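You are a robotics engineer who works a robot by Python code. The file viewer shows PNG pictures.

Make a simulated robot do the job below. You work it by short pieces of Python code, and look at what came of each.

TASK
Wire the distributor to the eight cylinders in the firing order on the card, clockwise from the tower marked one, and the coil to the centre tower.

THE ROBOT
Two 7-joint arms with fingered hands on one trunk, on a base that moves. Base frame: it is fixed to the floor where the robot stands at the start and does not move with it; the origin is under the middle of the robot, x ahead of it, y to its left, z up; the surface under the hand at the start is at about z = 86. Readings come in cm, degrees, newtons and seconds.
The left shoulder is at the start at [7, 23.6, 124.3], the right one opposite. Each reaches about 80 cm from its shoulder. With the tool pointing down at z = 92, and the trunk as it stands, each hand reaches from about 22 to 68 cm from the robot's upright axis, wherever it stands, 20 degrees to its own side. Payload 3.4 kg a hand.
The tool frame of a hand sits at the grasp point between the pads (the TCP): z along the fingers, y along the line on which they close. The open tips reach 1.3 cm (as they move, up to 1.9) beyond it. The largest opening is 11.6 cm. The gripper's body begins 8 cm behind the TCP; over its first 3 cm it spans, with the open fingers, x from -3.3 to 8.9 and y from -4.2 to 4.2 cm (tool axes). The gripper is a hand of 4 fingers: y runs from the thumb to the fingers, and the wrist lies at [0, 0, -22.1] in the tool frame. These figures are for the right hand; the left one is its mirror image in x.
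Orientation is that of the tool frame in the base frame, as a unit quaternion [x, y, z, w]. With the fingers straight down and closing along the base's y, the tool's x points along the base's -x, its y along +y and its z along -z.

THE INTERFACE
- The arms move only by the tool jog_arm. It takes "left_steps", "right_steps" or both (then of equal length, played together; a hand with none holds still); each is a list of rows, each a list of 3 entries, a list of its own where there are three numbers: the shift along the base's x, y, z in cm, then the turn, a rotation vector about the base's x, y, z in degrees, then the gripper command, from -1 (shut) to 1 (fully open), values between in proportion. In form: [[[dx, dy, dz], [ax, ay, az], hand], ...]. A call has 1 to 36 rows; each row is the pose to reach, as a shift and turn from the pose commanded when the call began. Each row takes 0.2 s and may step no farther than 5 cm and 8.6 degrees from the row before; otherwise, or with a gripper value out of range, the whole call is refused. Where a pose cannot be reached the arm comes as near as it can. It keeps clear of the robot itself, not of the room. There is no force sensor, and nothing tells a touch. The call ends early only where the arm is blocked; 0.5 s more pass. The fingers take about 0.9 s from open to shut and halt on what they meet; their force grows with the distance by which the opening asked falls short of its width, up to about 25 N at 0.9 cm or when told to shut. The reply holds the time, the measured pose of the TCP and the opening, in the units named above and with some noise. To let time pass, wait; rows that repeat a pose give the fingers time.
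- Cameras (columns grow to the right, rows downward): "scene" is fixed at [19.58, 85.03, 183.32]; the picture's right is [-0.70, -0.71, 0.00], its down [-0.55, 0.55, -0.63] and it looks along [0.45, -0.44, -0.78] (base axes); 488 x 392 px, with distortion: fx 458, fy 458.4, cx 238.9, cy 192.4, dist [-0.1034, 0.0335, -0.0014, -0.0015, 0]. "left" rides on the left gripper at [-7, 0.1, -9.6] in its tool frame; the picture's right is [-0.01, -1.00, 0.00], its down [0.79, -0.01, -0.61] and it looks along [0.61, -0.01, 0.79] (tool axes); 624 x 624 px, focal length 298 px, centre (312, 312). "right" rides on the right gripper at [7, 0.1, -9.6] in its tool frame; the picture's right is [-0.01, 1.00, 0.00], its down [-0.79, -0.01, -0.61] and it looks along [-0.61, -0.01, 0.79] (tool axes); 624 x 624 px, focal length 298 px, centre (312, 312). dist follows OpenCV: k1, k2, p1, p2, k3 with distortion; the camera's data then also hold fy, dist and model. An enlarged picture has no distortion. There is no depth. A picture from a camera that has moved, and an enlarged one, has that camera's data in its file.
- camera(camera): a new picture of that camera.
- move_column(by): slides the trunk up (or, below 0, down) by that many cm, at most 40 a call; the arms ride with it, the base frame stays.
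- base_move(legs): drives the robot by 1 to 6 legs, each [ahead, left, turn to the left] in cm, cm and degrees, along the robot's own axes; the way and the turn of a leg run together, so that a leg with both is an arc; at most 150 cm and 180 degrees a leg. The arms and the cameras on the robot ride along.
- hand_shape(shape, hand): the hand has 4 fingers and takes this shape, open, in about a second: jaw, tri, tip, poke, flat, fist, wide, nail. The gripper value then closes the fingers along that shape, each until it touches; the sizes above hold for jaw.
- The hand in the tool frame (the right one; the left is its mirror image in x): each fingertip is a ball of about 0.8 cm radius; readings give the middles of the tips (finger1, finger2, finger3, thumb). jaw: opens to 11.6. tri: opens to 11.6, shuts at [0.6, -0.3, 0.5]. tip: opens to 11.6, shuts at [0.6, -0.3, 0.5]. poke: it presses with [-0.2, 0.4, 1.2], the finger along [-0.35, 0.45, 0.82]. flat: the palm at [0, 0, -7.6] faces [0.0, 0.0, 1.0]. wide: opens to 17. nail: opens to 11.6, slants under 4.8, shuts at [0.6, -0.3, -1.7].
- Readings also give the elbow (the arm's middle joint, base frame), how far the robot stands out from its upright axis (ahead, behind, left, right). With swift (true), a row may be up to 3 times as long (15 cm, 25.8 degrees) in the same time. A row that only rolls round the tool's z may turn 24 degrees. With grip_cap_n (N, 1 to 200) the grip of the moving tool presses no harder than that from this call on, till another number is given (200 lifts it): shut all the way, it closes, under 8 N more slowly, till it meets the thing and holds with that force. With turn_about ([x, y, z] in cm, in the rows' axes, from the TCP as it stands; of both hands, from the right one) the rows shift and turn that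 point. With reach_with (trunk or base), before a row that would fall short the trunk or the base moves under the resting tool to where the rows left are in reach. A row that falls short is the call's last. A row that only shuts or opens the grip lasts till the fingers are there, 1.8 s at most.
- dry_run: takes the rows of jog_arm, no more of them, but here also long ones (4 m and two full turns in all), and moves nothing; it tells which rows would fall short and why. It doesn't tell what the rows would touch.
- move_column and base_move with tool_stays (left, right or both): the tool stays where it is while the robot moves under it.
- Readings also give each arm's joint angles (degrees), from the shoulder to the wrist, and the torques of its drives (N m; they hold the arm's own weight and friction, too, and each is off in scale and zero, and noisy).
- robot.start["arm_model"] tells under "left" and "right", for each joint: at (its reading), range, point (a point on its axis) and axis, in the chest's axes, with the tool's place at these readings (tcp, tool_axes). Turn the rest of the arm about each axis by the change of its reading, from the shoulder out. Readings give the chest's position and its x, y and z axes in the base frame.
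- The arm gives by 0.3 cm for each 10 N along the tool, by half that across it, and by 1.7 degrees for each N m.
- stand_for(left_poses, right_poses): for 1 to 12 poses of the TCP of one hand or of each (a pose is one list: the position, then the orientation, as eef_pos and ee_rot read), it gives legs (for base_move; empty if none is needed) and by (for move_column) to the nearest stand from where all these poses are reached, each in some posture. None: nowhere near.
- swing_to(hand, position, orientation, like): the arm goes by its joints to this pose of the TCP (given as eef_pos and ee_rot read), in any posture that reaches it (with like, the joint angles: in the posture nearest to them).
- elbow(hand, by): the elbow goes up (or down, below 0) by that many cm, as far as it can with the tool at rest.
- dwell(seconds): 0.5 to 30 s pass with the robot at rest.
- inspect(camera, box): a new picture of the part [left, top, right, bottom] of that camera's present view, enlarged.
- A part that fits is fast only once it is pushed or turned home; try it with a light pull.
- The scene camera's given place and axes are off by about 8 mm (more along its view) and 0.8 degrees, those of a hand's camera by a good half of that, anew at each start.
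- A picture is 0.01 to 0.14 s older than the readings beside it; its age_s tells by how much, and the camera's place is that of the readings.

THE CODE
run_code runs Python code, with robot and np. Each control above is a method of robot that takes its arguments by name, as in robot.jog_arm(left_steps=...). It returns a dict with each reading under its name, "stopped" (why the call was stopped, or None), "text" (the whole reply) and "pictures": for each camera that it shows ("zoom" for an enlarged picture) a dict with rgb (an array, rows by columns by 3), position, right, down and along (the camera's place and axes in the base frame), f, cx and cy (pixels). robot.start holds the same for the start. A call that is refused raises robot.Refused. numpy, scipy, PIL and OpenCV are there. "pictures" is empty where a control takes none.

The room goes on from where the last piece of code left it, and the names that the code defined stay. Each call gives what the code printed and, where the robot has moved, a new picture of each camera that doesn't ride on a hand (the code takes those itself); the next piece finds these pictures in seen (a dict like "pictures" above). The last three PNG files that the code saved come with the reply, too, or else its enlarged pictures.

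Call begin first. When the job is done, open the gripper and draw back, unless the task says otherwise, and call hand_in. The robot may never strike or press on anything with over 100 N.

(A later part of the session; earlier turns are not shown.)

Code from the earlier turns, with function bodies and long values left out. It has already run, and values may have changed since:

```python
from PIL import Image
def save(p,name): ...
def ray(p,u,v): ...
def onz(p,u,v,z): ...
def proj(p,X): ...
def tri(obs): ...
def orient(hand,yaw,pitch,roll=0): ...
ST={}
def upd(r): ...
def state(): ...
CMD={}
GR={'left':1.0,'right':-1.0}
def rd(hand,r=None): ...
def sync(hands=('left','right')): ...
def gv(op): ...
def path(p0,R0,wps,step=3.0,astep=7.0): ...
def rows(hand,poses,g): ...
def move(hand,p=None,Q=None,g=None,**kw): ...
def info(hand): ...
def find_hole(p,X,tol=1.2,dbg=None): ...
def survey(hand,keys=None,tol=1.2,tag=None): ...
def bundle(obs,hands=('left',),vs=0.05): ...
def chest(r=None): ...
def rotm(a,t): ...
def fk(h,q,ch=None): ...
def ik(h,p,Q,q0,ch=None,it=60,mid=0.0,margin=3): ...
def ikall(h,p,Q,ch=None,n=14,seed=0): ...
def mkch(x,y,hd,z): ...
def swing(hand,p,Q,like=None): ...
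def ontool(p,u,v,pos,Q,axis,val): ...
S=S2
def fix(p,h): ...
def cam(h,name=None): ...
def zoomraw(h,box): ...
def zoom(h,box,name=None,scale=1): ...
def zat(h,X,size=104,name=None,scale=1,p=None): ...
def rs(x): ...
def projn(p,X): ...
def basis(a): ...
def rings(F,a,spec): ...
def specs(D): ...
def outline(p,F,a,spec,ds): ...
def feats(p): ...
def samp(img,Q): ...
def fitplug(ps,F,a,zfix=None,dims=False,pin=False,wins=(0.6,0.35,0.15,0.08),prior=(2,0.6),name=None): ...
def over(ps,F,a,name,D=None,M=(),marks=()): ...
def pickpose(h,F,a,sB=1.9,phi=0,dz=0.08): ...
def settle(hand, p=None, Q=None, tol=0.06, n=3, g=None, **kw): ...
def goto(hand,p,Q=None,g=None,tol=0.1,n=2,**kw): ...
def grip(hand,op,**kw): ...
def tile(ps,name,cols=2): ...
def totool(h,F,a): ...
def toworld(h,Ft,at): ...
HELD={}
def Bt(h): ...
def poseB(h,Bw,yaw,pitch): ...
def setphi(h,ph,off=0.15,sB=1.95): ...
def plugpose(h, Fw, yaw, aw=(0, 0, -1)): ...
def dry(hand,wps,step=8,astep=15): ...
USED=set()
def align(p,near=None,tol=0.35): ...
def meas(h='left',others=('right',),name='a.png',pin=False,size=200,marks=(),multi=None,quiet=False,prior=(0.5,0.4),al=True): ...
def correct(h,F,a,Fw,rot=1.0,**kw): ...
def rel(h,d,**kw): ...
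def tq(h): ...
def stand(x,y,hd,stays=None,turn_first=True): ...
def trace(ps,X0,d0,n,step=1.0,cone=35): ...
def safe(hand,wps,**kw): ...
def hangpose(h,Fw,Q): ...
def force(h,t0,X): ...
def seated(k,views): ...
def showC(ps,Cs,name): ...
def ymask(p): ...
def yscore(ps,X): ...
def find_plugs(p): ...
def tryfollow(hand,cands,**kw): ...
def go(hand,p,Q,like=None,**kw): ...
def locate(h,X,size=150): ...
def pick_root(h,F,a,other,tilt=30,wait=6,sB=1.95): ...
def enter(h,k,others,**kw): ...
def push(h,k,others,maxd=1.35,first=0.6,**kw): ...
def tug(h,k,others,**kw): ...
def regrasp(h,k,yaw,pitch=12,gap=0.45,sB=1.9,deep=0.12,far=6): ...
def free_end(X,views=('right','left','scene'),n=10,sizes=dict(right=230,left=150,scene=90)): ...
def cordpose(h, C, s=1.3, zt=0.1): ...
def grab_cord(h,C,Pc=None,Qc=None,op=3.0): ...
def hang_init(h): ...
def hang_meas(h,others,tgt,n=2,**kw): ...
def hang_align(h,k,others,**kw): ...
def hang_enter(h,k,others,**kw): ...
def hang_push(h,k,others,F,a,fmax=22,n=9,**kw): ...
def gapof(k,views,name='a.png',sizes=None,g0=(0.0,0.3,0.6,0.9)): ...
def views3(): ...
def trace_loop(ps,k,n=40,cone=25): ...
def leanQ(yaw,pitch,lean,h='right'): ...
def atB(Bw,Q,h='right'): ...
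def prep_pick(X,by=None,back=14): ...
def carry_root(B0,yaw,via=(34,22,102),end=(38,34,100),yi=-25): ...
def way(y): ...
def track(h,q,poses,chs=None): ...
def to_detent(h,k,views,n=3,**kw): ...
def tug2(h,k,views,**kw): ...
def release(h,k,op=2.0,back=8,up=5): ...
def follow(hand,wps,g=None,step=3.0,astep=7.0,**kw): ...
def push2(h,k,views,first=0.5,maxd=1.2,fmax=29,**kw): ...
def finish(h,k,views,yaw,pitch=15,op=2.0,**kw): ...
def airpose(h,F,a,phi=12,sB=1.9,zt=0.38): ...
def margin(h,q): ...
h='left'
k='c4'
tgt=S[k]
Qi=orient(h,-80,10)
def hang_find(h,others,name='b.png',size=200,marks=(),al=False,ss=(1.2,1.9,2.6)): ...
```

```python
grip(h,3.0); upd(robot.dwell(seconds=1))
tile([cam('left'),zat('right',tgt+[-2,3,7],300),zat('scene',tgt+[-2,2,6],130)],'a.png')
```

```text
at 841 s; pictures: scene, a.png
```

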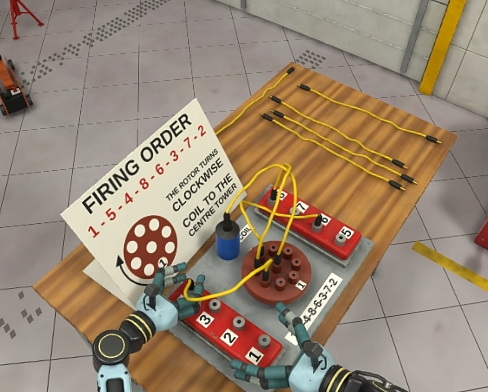

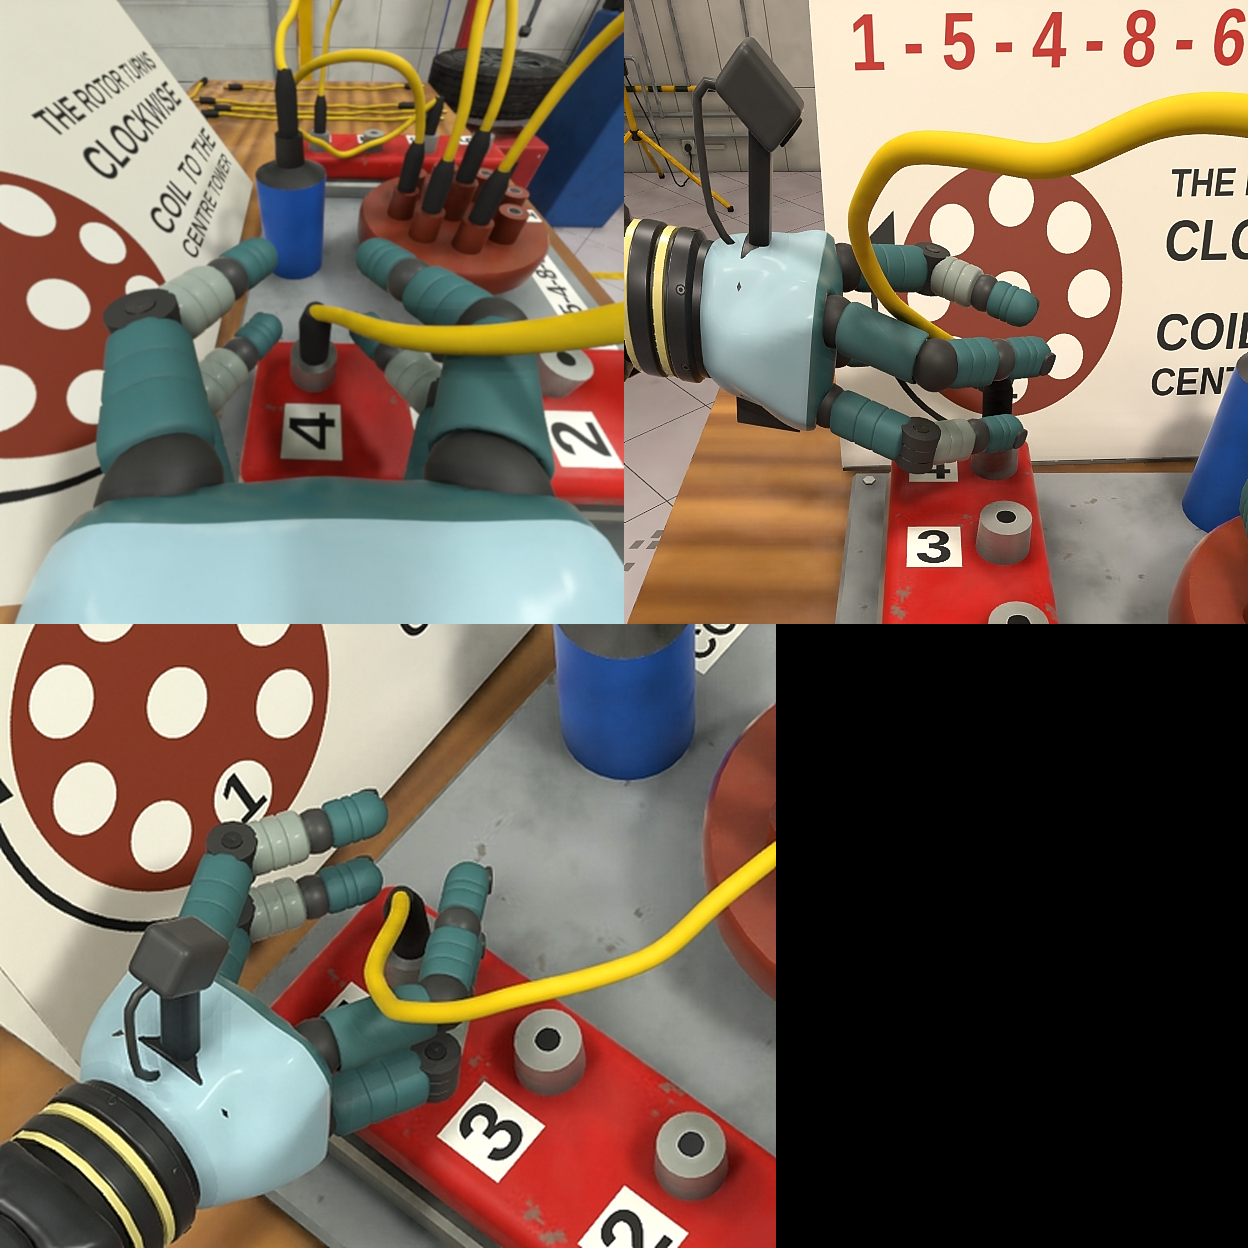

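```python
pr=cam('right'); pl=cam('left'); psc=zat('scene',[57,55,102],170)
C=trace_loop([pr,psc],'T3',n=38,cone=28); print(C[::3].round(1))
showC([pr,psc,pl],[C],'a.png')
pz=cam('scene')
print(tri([(pz,62,210),(pr,270,0)]) if False else '')
```

```text
[[ 49.3  47.7  98.4]
 [ 49.   47.6 101.2]
 [ 48.1  48.  104. ]
 [ 47.3  49.7 106.3]
 [ 46.7  52.1 108. ]
 [ 46.5  54.7 109.4]
 [ 46.7  57.7 109.3]
 [ 47.4  60.4 108.6]
 [ 48.9  63.  108.2]
 [ 50.9  64.6 106.7]
 [ 53.6  65.2 105.8]
 [ 54.7  63.2 107. ]
 [ 52.7  61.  107.4]]
at 841 s; pictures: a.png
```

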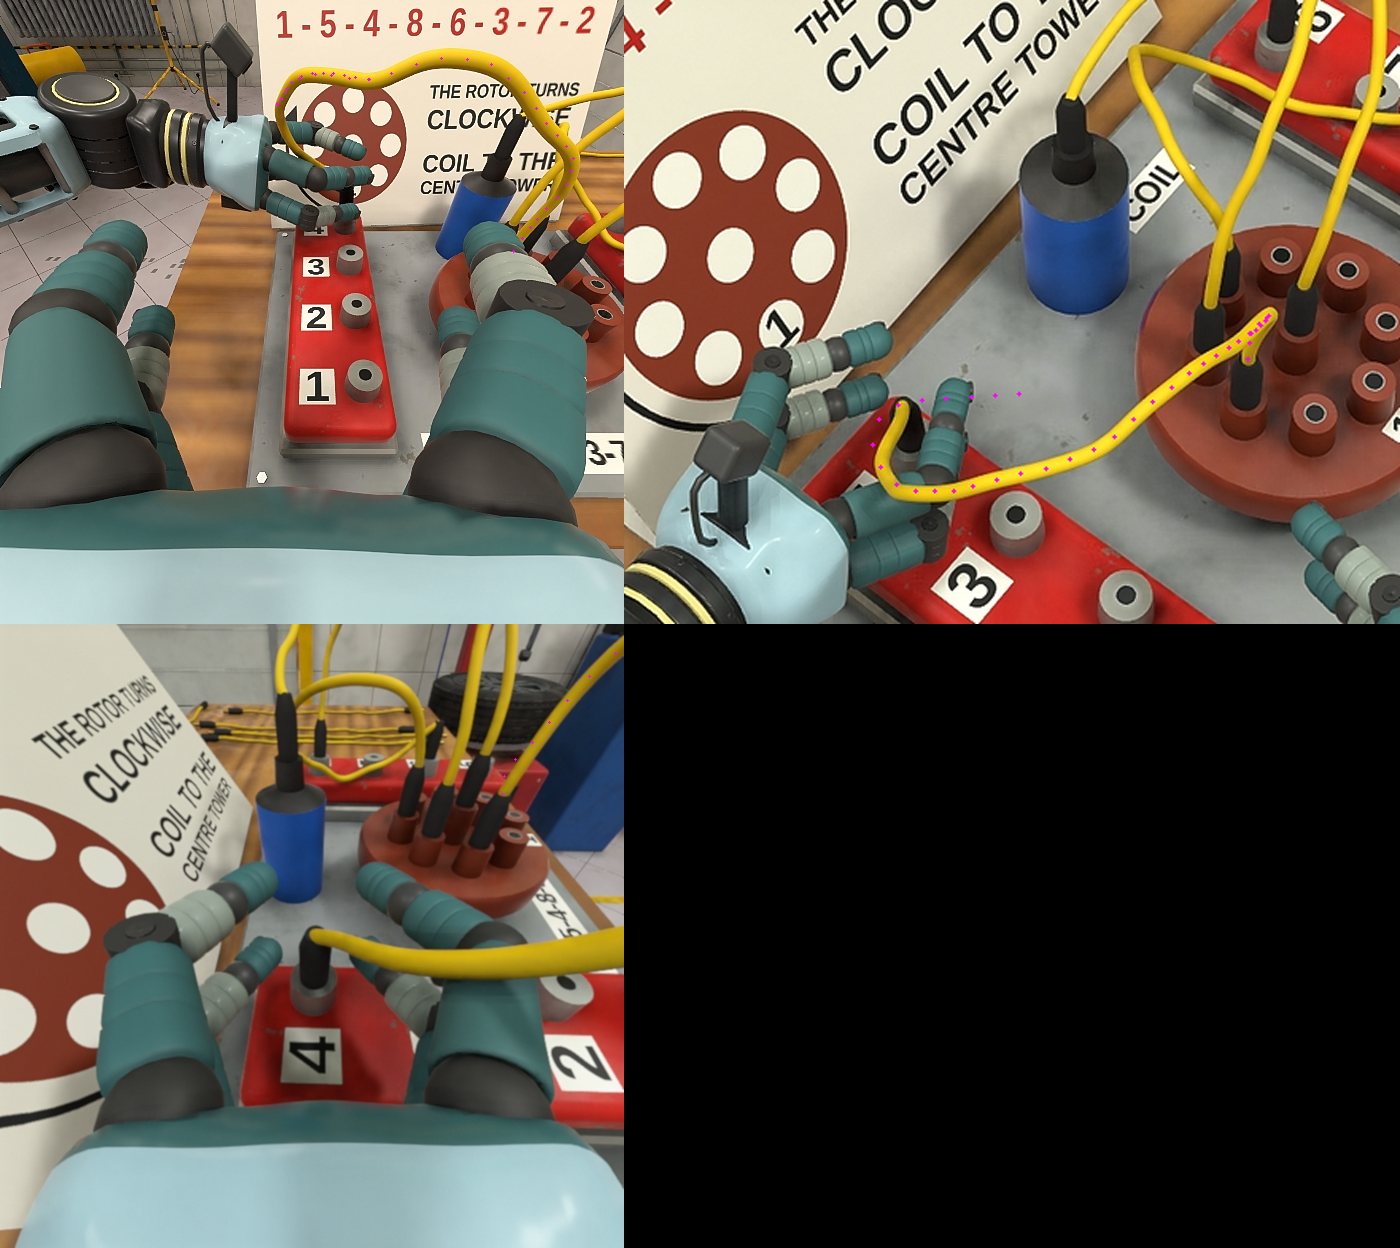

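```python
pz=zat('scene',[78,70,112],100); tile([pz],'t.png')
ex=np.array([np.cos(np.radians(8.4)),np.sin(np.radians(8.4)),0]); ey=np.array([-ex[1],ex[0],0])
pz=cam('scene')
o,d=ray(pz,62,211); c0=np.array([67.4,69.5,86]); t=((c0-o)@ey)/(d@ey); top=o+t*d; print(top,(top-c0)@ex)
p0,Q0=CMD[h]
print(dry(h,[(p0+[0,0,5],Q0),(p0+[2.5,-2,8],Q0),(p0+[6,-5,8],Q0)]))
```

```text
[ 84.63  72.04 107.79] 17.41953136283852
every row is in reach
at 841 s; pictures: scene, t.png
```

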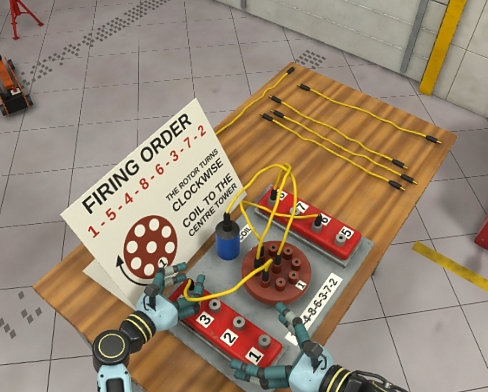

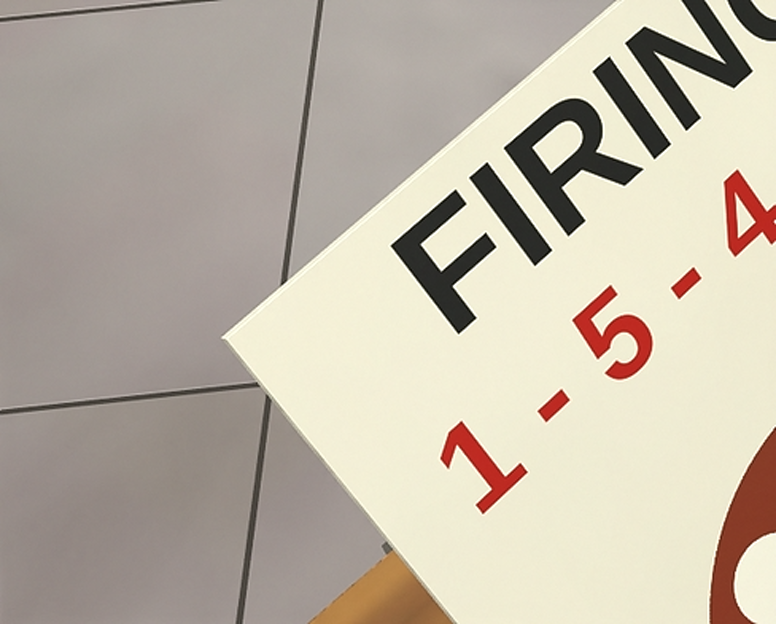

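```python
USED.add('c4')
safe(h,[(p0+[0,0,5],Q0),(p0+[3,-2,7.5],Q0)],step=0.8); upd(robot.dwell(seconds=0.5)); v1=[cam('right'),zat('scene',[57,55,102],170)]
safe(h,[(p0+[8,-4.5,7.5],Q0)],step=0.8); upd(robot.dwell(seconds=1)); v2=[cam('right'),zat('scene',[57,55,102],170)]
tile(v1+v2,'a.png')
```

```text
at 849 s; pictures: scene, a.png
```

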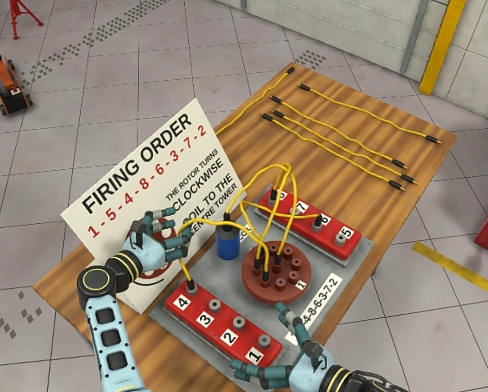

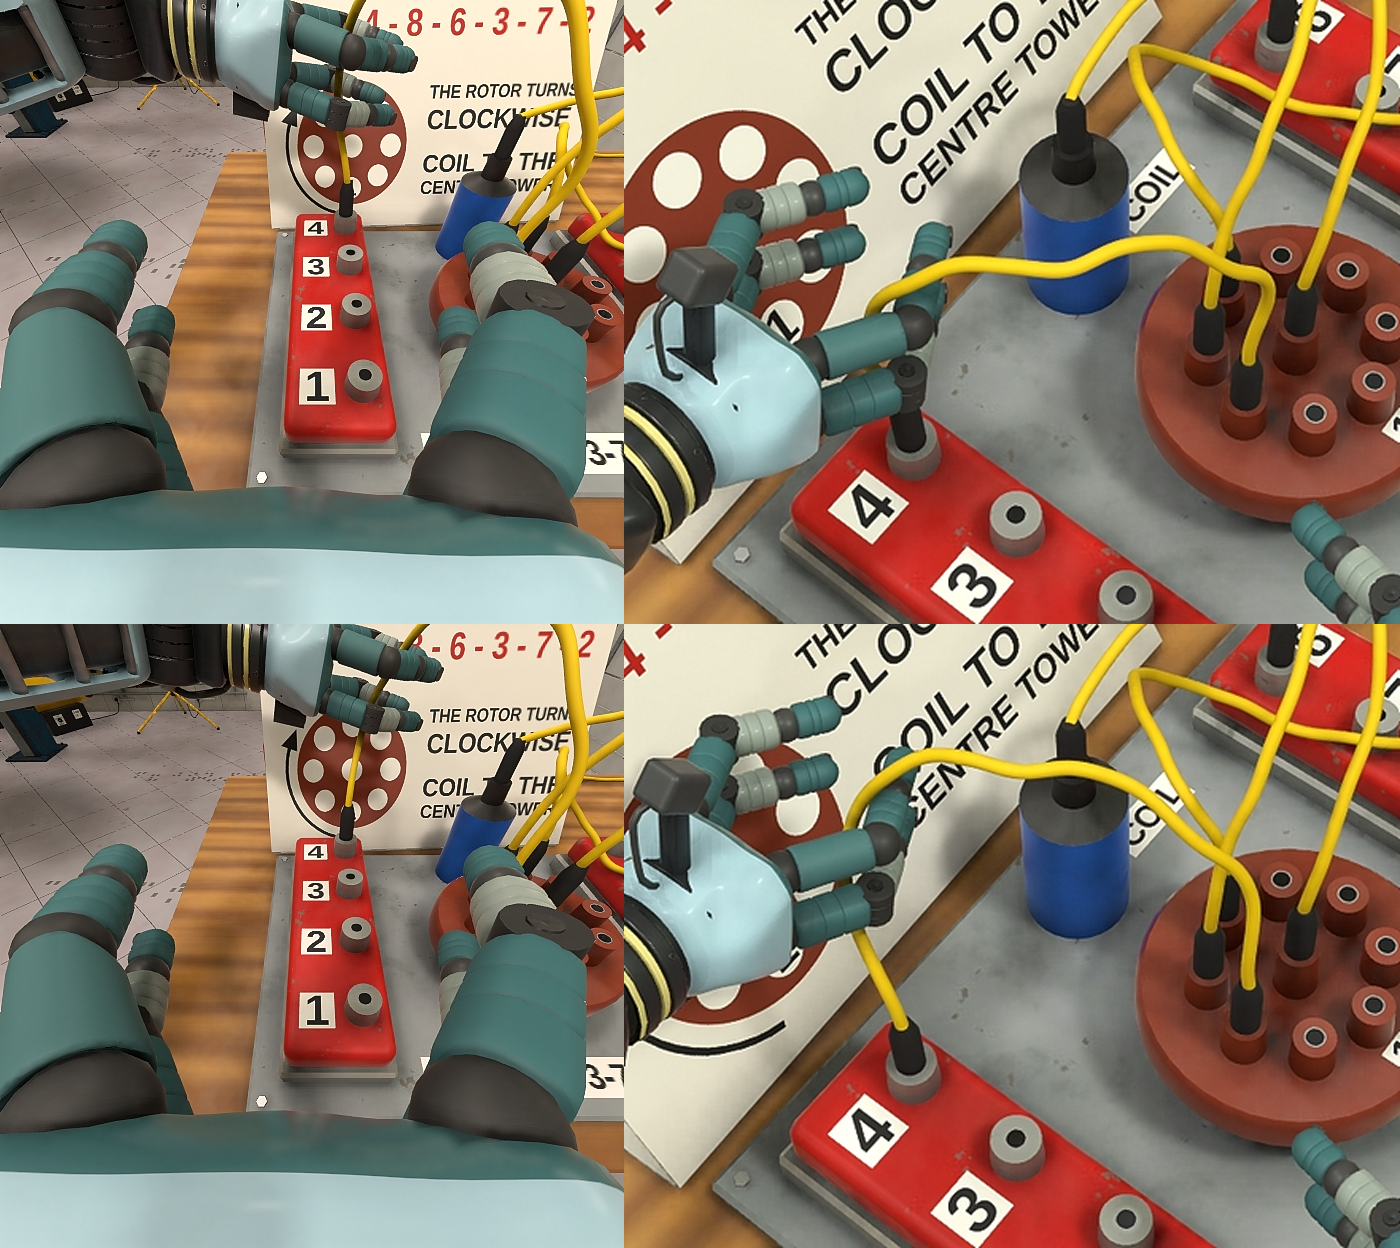

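```python
safe(h,[(p0+[11,-6,6.5],Q0)],step=0.8); upd(robot.dwell(seconds=1)); v1=[cam('right'),zat('scene',[57,55,102],170)]
grip(h,4.5)
safe(h,[(p0+[10,5,9],Q0),(p0+[4,14,10],Q0)],step=1.2); upd(robot.dwell(seconds=2)); v2=[cam('right'),zat('scene',[57,55,102],170)]
tile(v1+v2,'a.png')
```

```text
Traceback (most recent call last):
  File "code140", line 2, in <module>
    safe(h,[(p0+[11,-6,6.5],Q0)],step=0.8); upd(robot.dwell(seconds=1)); v1=[cam('right'),zat('scene',[57,55,102],170)]
    ~~~~^^^^^^^^^^^^^^^^^^^^^^^^^^^^^^^^^^
  File "code42", line 5, in safe
    if 'every row' not in d: raise RuntimeError(d)
                             ^^^^^^^^^^^^^^^^^^^^^
RuntimeError: left hand would fall short: row 1 (row 1: the arm is stretched; short by 2.7 cm and 0.0 degrees; no clear posture reaches the last pose from here; it does with the base 10.0 cm ahead and 0.0 to the left; it does with the tool turned by [1.0, -6.0, 29.0] degrees about the base axes; with reach_with the robot looks for a place from which the rows are in reach)
at 849 s; pictures: scene
```

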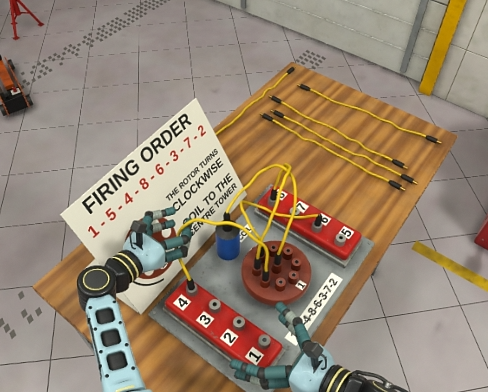

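```python
Q1=orient(h,-52,12)
safe(h,[(p0+[11,-6,6.5],Q1)],step=0.8,astep=3); upd(robot.dwell(seconds=1)); v1=[cam('right'),zat('scene',[57,55,102],170)]
grip(h,4.5)
safe(h,[(p0+[4,3,9],Q1),(p0+[-4,14,10],orient(h,-65,12))],step=1.2); upd(robot.dwell(seconds=2)); v2=[cam('right'),zat('scene',[57,55,102],170)]
tile(v1+v2,'a.png')
```

```text
STOPPED: stopped in row 21 (left hand): the arm was blocked; the commanded pose is now the measured one
OFF left 6.14 6.0 stopped in row 21 (left hand): the arm was blocked; the commanded pose is now the measured one ['stopped in row 21 (left hand): the arm was blocked; the commanded pose is now the measured one']
left [57.55, 68.77, 105.74] [0.39, 0.663, -0.307, 0.561] open 4.56 J [24.1, 61.8, -36.8, 105.6, 116.3, -14.0, 33.3] elb [23.65, 108.5, 112.05] base [-4.28, 67.86, -17.0] chest [-3.88, 67.52, 124.43]
Traceback (most recent call last):
  File "code141", line 5, in <module>
    safe(h,[(p0+[4,3,9],Q1),(p0+[-4,14,10],orient(h,-65,12))],step=1.2); upd(robot.dwell(seconds=2)); v2=[cam('right'),zat('scene',[57,55,102],170)]
    ~~~~^^^^^^^^^^^^^^^^^^^^^^^^^^^^^^^^^^^^^^^^^^^^^^^^^^^^^^^^^^^^^^^
  File "code42", line 6, in safe
    if not follow(hand,wps,**kw): raise RuntimeError('off')
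                                  ^^^^^^^^^^^^^^^^^^^^^^^^^
RuntimeError: off
at 859 s; pictures: scene, 1854_zoom.png
```

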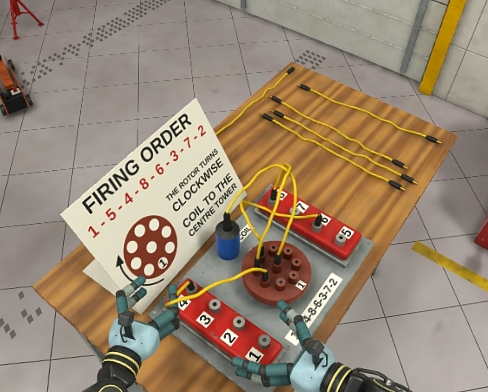

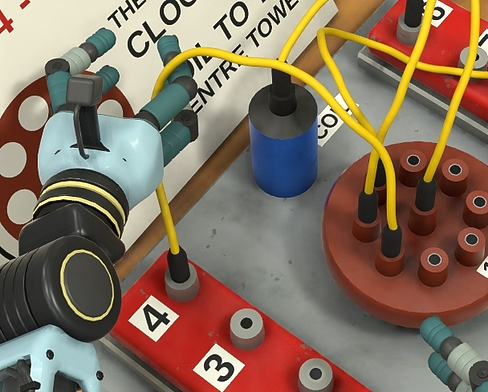

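```python
print(ST['r']['text'][:900])
tile([cam('right'),zat('scene',[55,60,100],150),cam('left'),zat('right',[56,62,100],260)],'a.png')
```

```text
time_s: 859.1
left_eef_pos: [57.55, 68.77, 105.74]
left_ee_rot: [0.39, 0.663, -0.307, 0.561]
left_opening: 4.56
left_shape: jaw
left_fingertips: [[-1.9, 3.0, 0.39], [1.87, 3.07, 0.42], [1.93, -3.0, 0.49], [-1.77, -3.11, 0.42]]
left_joint angles: [24.1, 61.8, -36.8, 105.6, 116.3, -14.0, 33.3]
left_joint torques: [11.24, 11.29, 10.77, 2.39, 0.58, 1.52, 0.22]
left_elbow: [23.65, 108.5, 112.05]
right_eef_pos: [38.06, 60.54, 104.02]
right_ee_rot: [0.789, 0.054, 0.611, -0.045]
right_opening: 11.51
right_shape: jaw
right_fingertips: [[1.93, 6.66, 0.52], [-1.92, 6.65, 0.55], [-1.92, -6.59, 0.47], [1.85, -6.61, 0.38]]
right_joint angles: [-4.3, 10.1, -52.6, 130.6, -34.4, -52.6, 122.9]
right_joint torques: [6.02, -3.18, 0.57, 6.17, -0.39, 0.59, -0.02]
right_elbow: [-5.6, 40.93, 96.95]
left joints allow a turn about the tool's z of: [210.0, -170.0]
trunk travel left (down, up): [-75.0, 19.0]
robot
at 859 s; pictures: a.png
```

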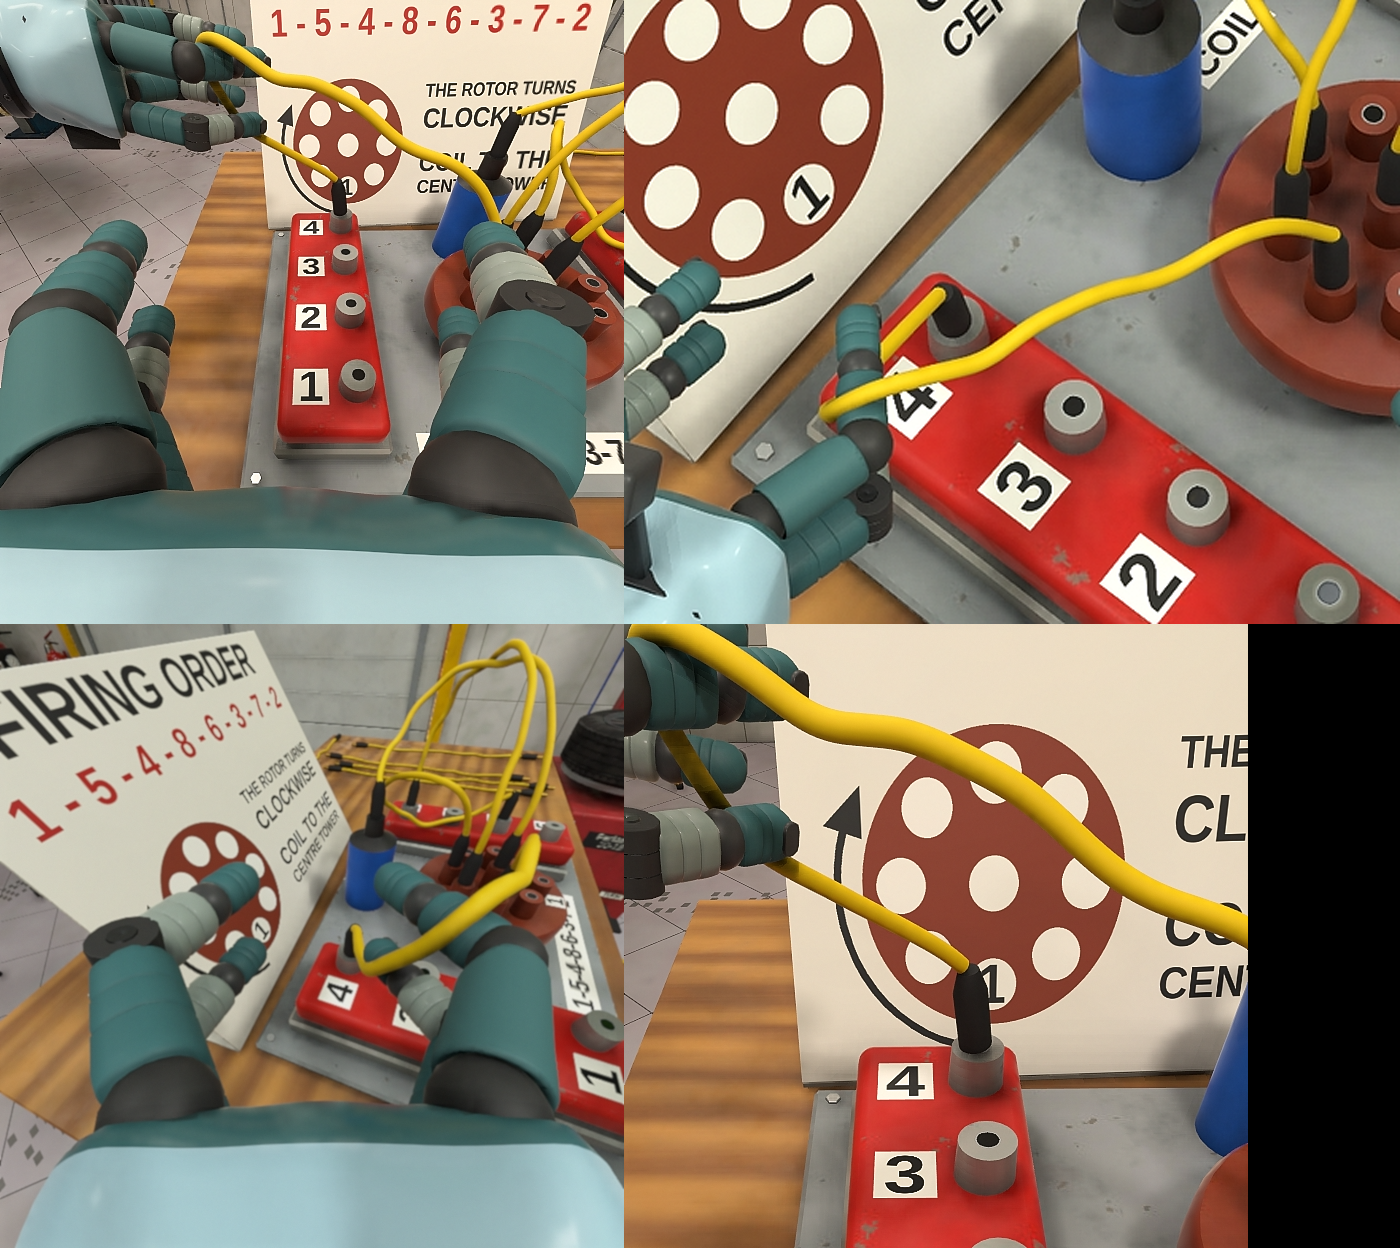

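```python
safe(h,[(p0+[3,2,7],orient(h,-60,12)),(p0+[10,-5.5,6],orient(h,-58,12))],step=1.0,astep=3)
upd(robot.hand_shape(shape='wide',hand='left')); GR['left']=1.0; print(ST['r']['left_fingertips'])
v1=[cam('right'),zat('scene',[59,55,102],170),cam('left')]
tile(v1,'a.png')
```

```text
[[-1.91, 9.26, -1.11], [1.87, 9.11, -1.13], [1.89, -9.21, -1.14], [-1.86, -9.26, -1.22]]
at 865 s; pictures: scene, a.png
```

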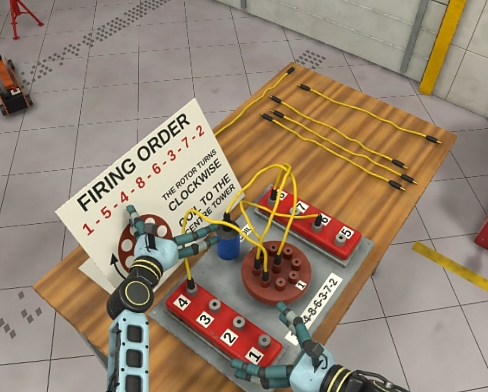

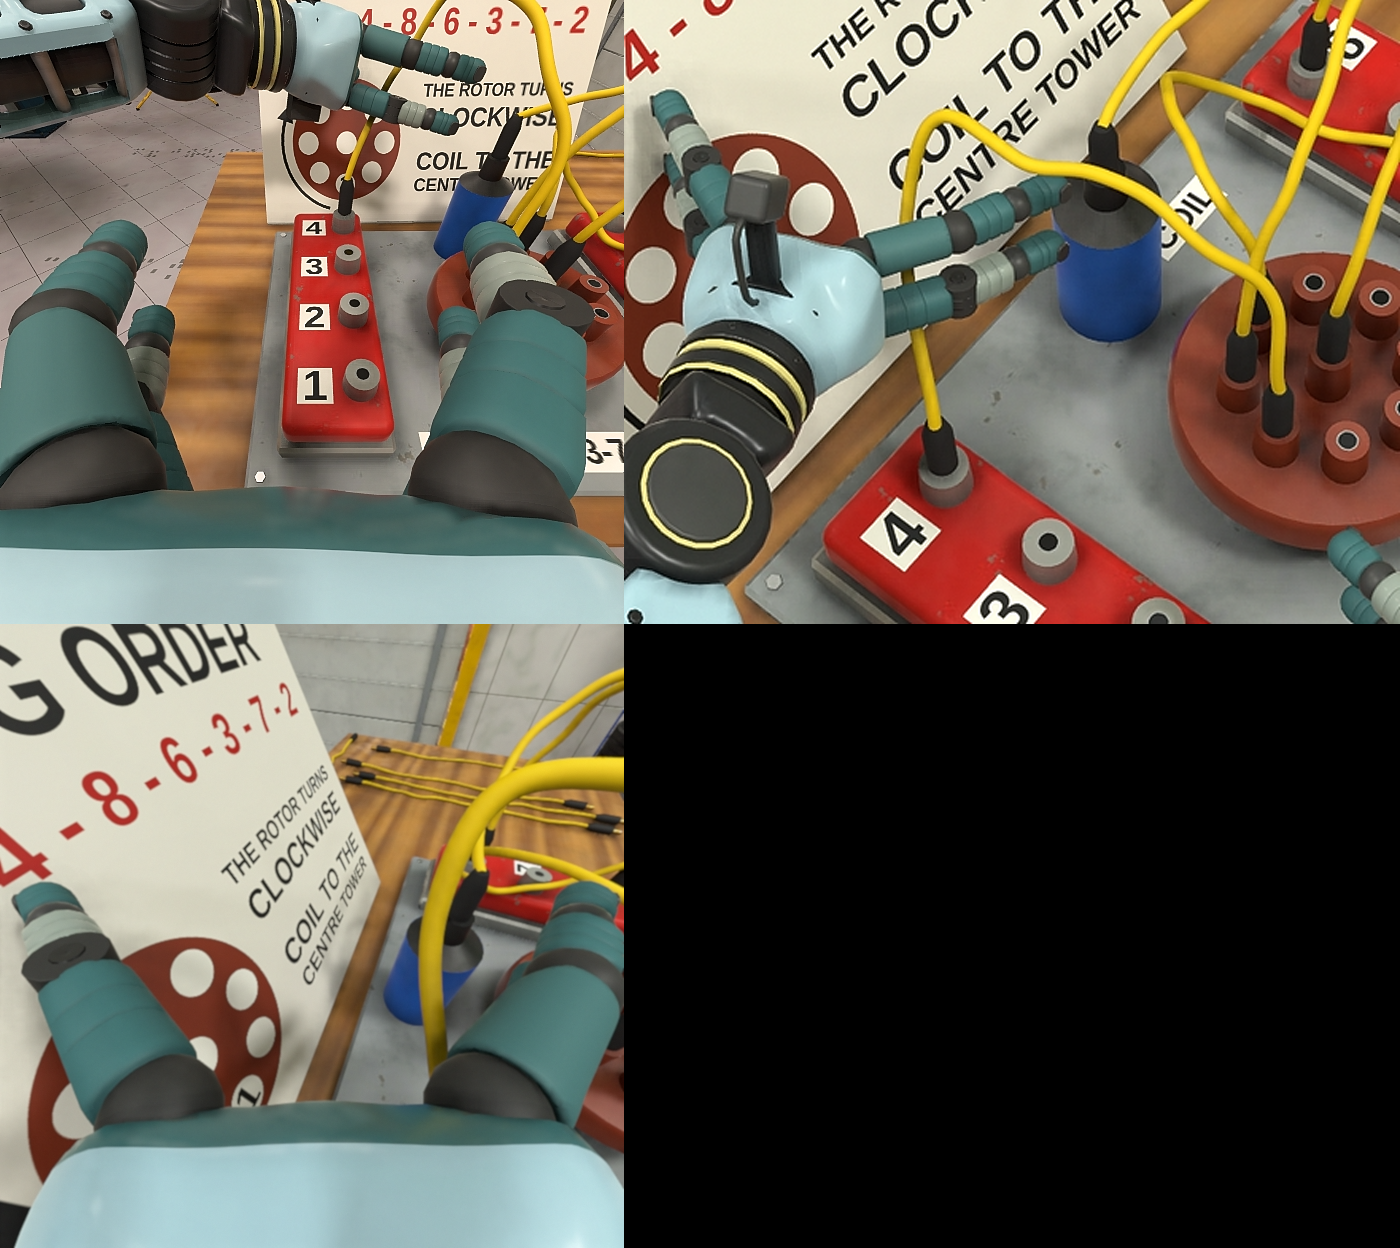

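```python
pc=CMD[h][0].copy()
safe(h,[(pc+[-3.5,3,0.5],orient(h,-62,12))],step=0.8,astep=3); v1=[cam('right'),zat('scene',[59,55,102],170)]
safe(h,[(pc+[-6,9,1.5],orient(h,-68,12))],step=0.8,astep=3); upd(robot.dwell(seconds=0.5)); v2=[cam('right'),zat('scene',[59,55,102],170)]
tile(v1+v2,'a.png')
```

```text
at 869 s; pictures: scene, a.png
```

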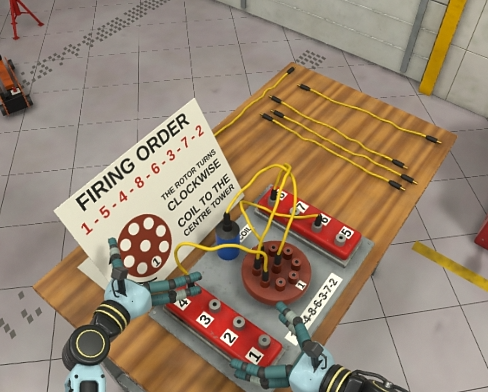

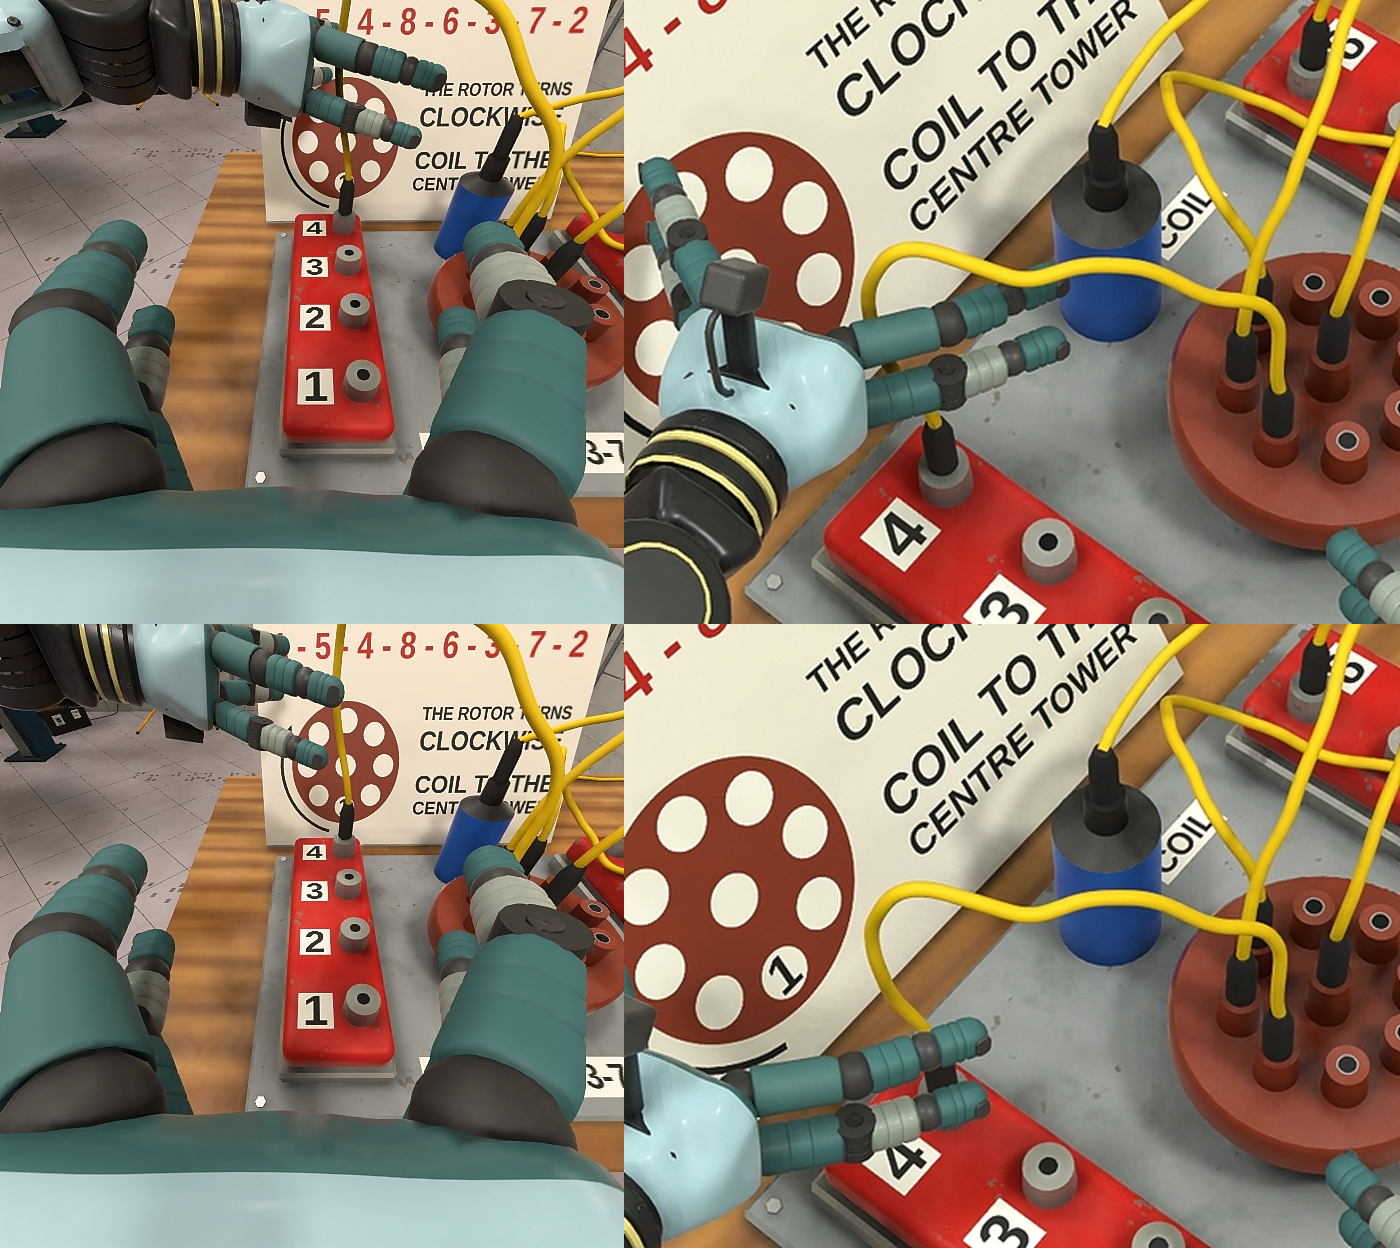

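```python
safe(h,[(pc+[-8,17,2],orient(h,-72,12))],step=1.2,astep=3)
upd(robot.hand_shape(shape='jaw',hand='left')); GR['left']=1.0
safe(h,[(np.array([54,80,97.]),orient(h,-80,2))],step=2); upd(robot.dwell(seconds=3))
print('c4',gapof('c4',['left'],name='t.png')); i1=np.array(Image.open('t.png'))
print('T3',gapof('T3',['left'],name='t.png',sizes=dict(left=104))); i2=np.array(Image.open('t.png'))
pz=cam('scene'); print('card corners',onz(pz,135,311,86),onz(pz,140,311,86))
tile([i1,i2,zat('scene',[62,52,102],240),cam('left')],'a.png')
```

```text
c4 (np.float64(0.2153025600400298), [('b', 55, 132)])
T3 (np.float64(-0.009109620916262884), [('b', 95, 137)])
card corners [67.05 71.16 86.  ] [66.26 70.33 86.  ]
at 878 s; pictures: scene, t.png, a.png
```

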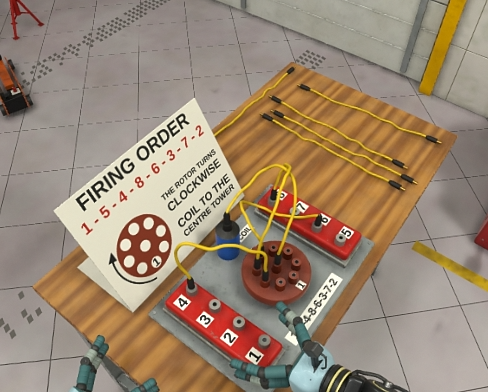

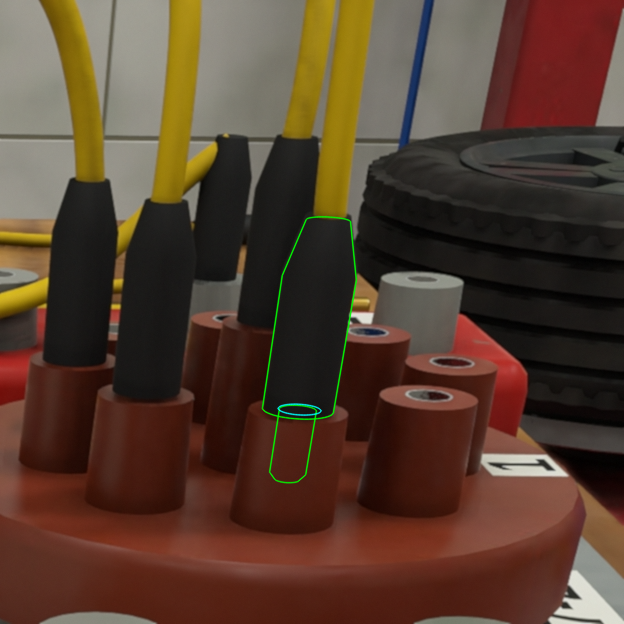

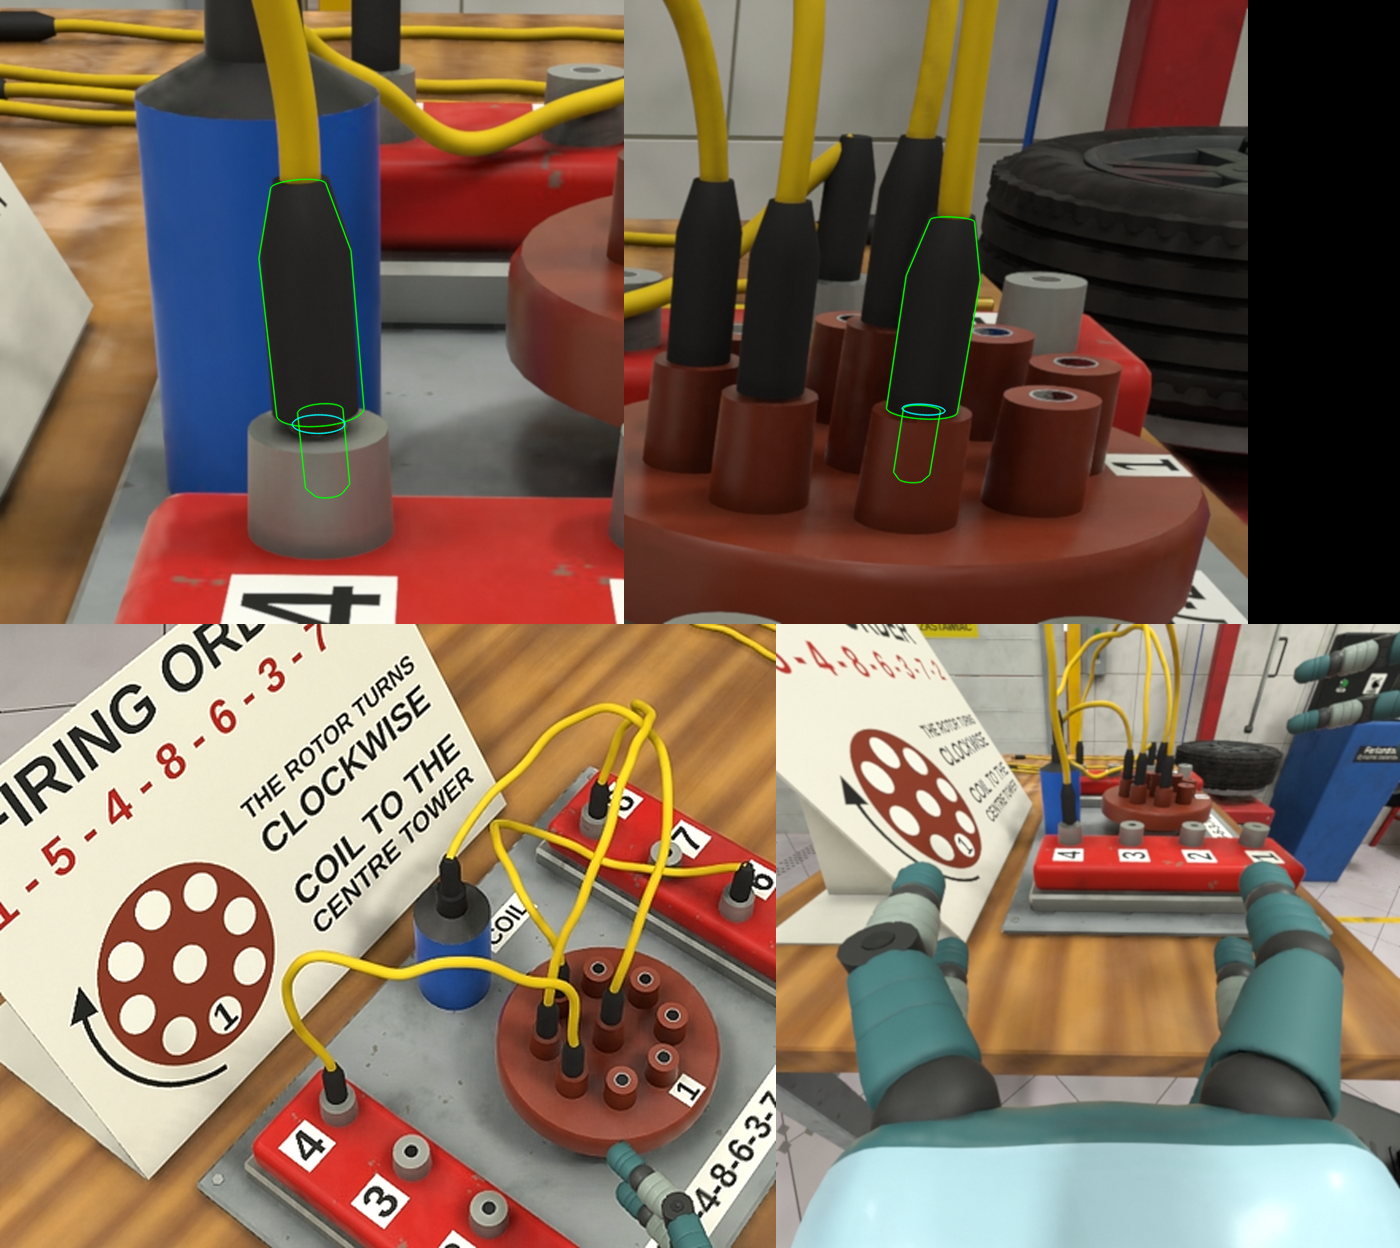

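```python
safe(h,[(np.array([52,90,97.]),orient(h,-76,2)),(np.array([52,90,89.5]),orient(h,-76,-3))],step=2)
z=zat('left',S['c4']+[0,0,1],104); z2=zat('right',S['c4']+[0,0,1],104)
print(gapof('c4',['left'],name='t.png'),gapof('c4',['right'],name='t.png'))
tile([z,z2],'a.png')
```

```text
(np.float64(0.2865697905320417), [('b', 65, 141)]) (np.float64(0.031487116435428675), [('b', 115, 125)])
at 881 s; pictures: scene, t.png, a.png
```

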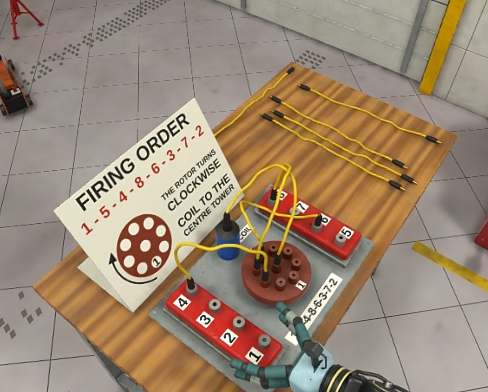

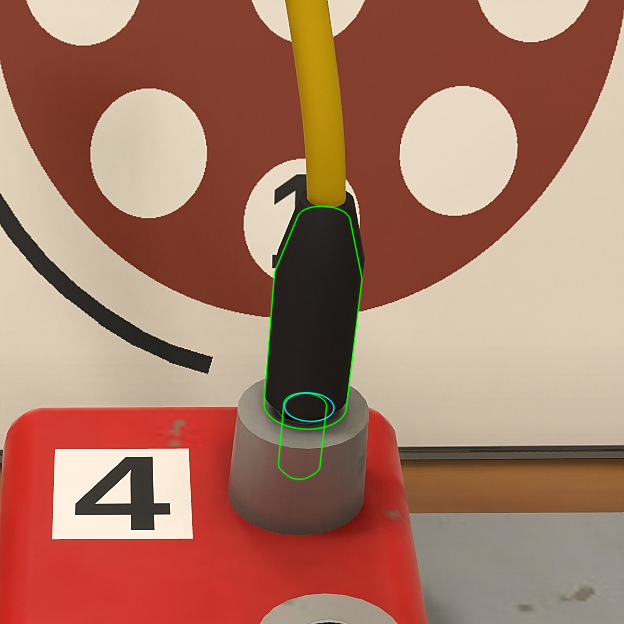

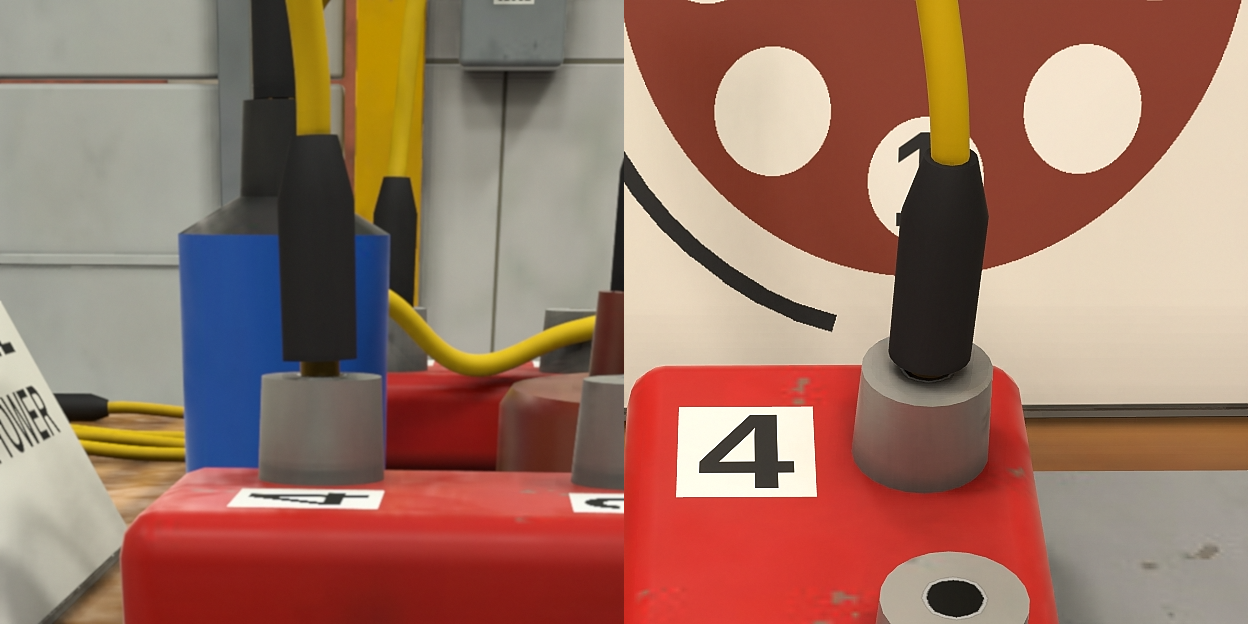

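```python
safe(h,[(np.array([52,90,100.]),orient(h,-78,8)),(np.array([56,76,101.]),orient(h,-80,12))],step=2); grip(h,2.8)
safe('right',[(np.array([30,66,103.]),orient('right',0,8)),(np.array([30,68,93.]),orient('right',-8,0))],step=2)
print(gapof('c4',['right'],name='a.png'))
regrasp(h,'c4',-80,pitch=12,gap=0.3,far=6,deep=0.2)
print(gapof('c4',['right'],name='b.png'))
```

```text
Traceback (most recent call last):
  File "code147", line 3, in <module>
    safe('right',[(np.array([30,66,103.]),orient('right',0,8)),(np.array([30,68,93.]),orient('right',-8,0))],step=2)
    ~~~~^^^^^^^^^^^^^^^^^^^^^^^^^^^^^^^^^^^^^^^^^^^^^^^^^^^^^^^^^^^^^^^^^^^^^^^^^^^^^^^^^^^^^^^^^^^^^^^^^^^^^^^^^^^^
  File "code42", line 5, in safe
    if 'every row' not in d: raise RuntimeError(d)
                             ^^^^^^^^^^^^^^^^^^^^^
RuntimeError: right hand would fall short: row 2, 4 (row 2: the arm would meet the robot's body; short by 4.5 cm and 5.0 degrees; another posture of the arm reaches the last pose; with reach_with the robot looks for a place from which the rows are in reach)
at 886 s; pictures: scene
```

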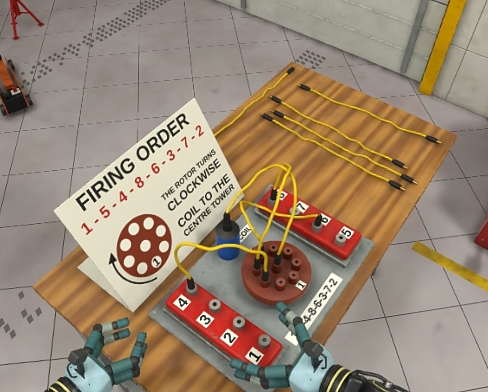

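```python
print(tryfollow('right',[[(np.array([31,63,102.]),orient('right',y,8)),(np.array([30,66,94.5]),orient('right',y,0))] for y in (18,25,32)],step=2))
print(gapof('c4',['right'],name='a.png'))
regrasp(h,'c4',-80,pitch=12,gap=0.3,far=6,deep=0.2)
print(gapof('c4',['right'],name='b.png'))
```

```text
True
(np.float64(0.26419501252628663), [('b', 142, 142)])
left [59.06, 60.08, 97.91] [0.499, 0.597, -0.404, 0.482] open 2.82 J [34.8, 27.8, -30.3, 66.3, 113.3, -50.7, 8.8] elb [27.8, 94.89, 105.19] base [-4.28, 67.85, -17.0] chest [-4.32, 68.2, 124.25]
[[-1.87, 0.55, 0.62], [1.93, 1.27, 0.48], [1.91, -1.21, 0.39], [-1.93, -0.45, 0.5]] [0.34 0.03 0.08]
(np.float64(0.279133985783389), [('b', 113, 142)])
at 896 s; pictures: scene, a.png, b.png
```

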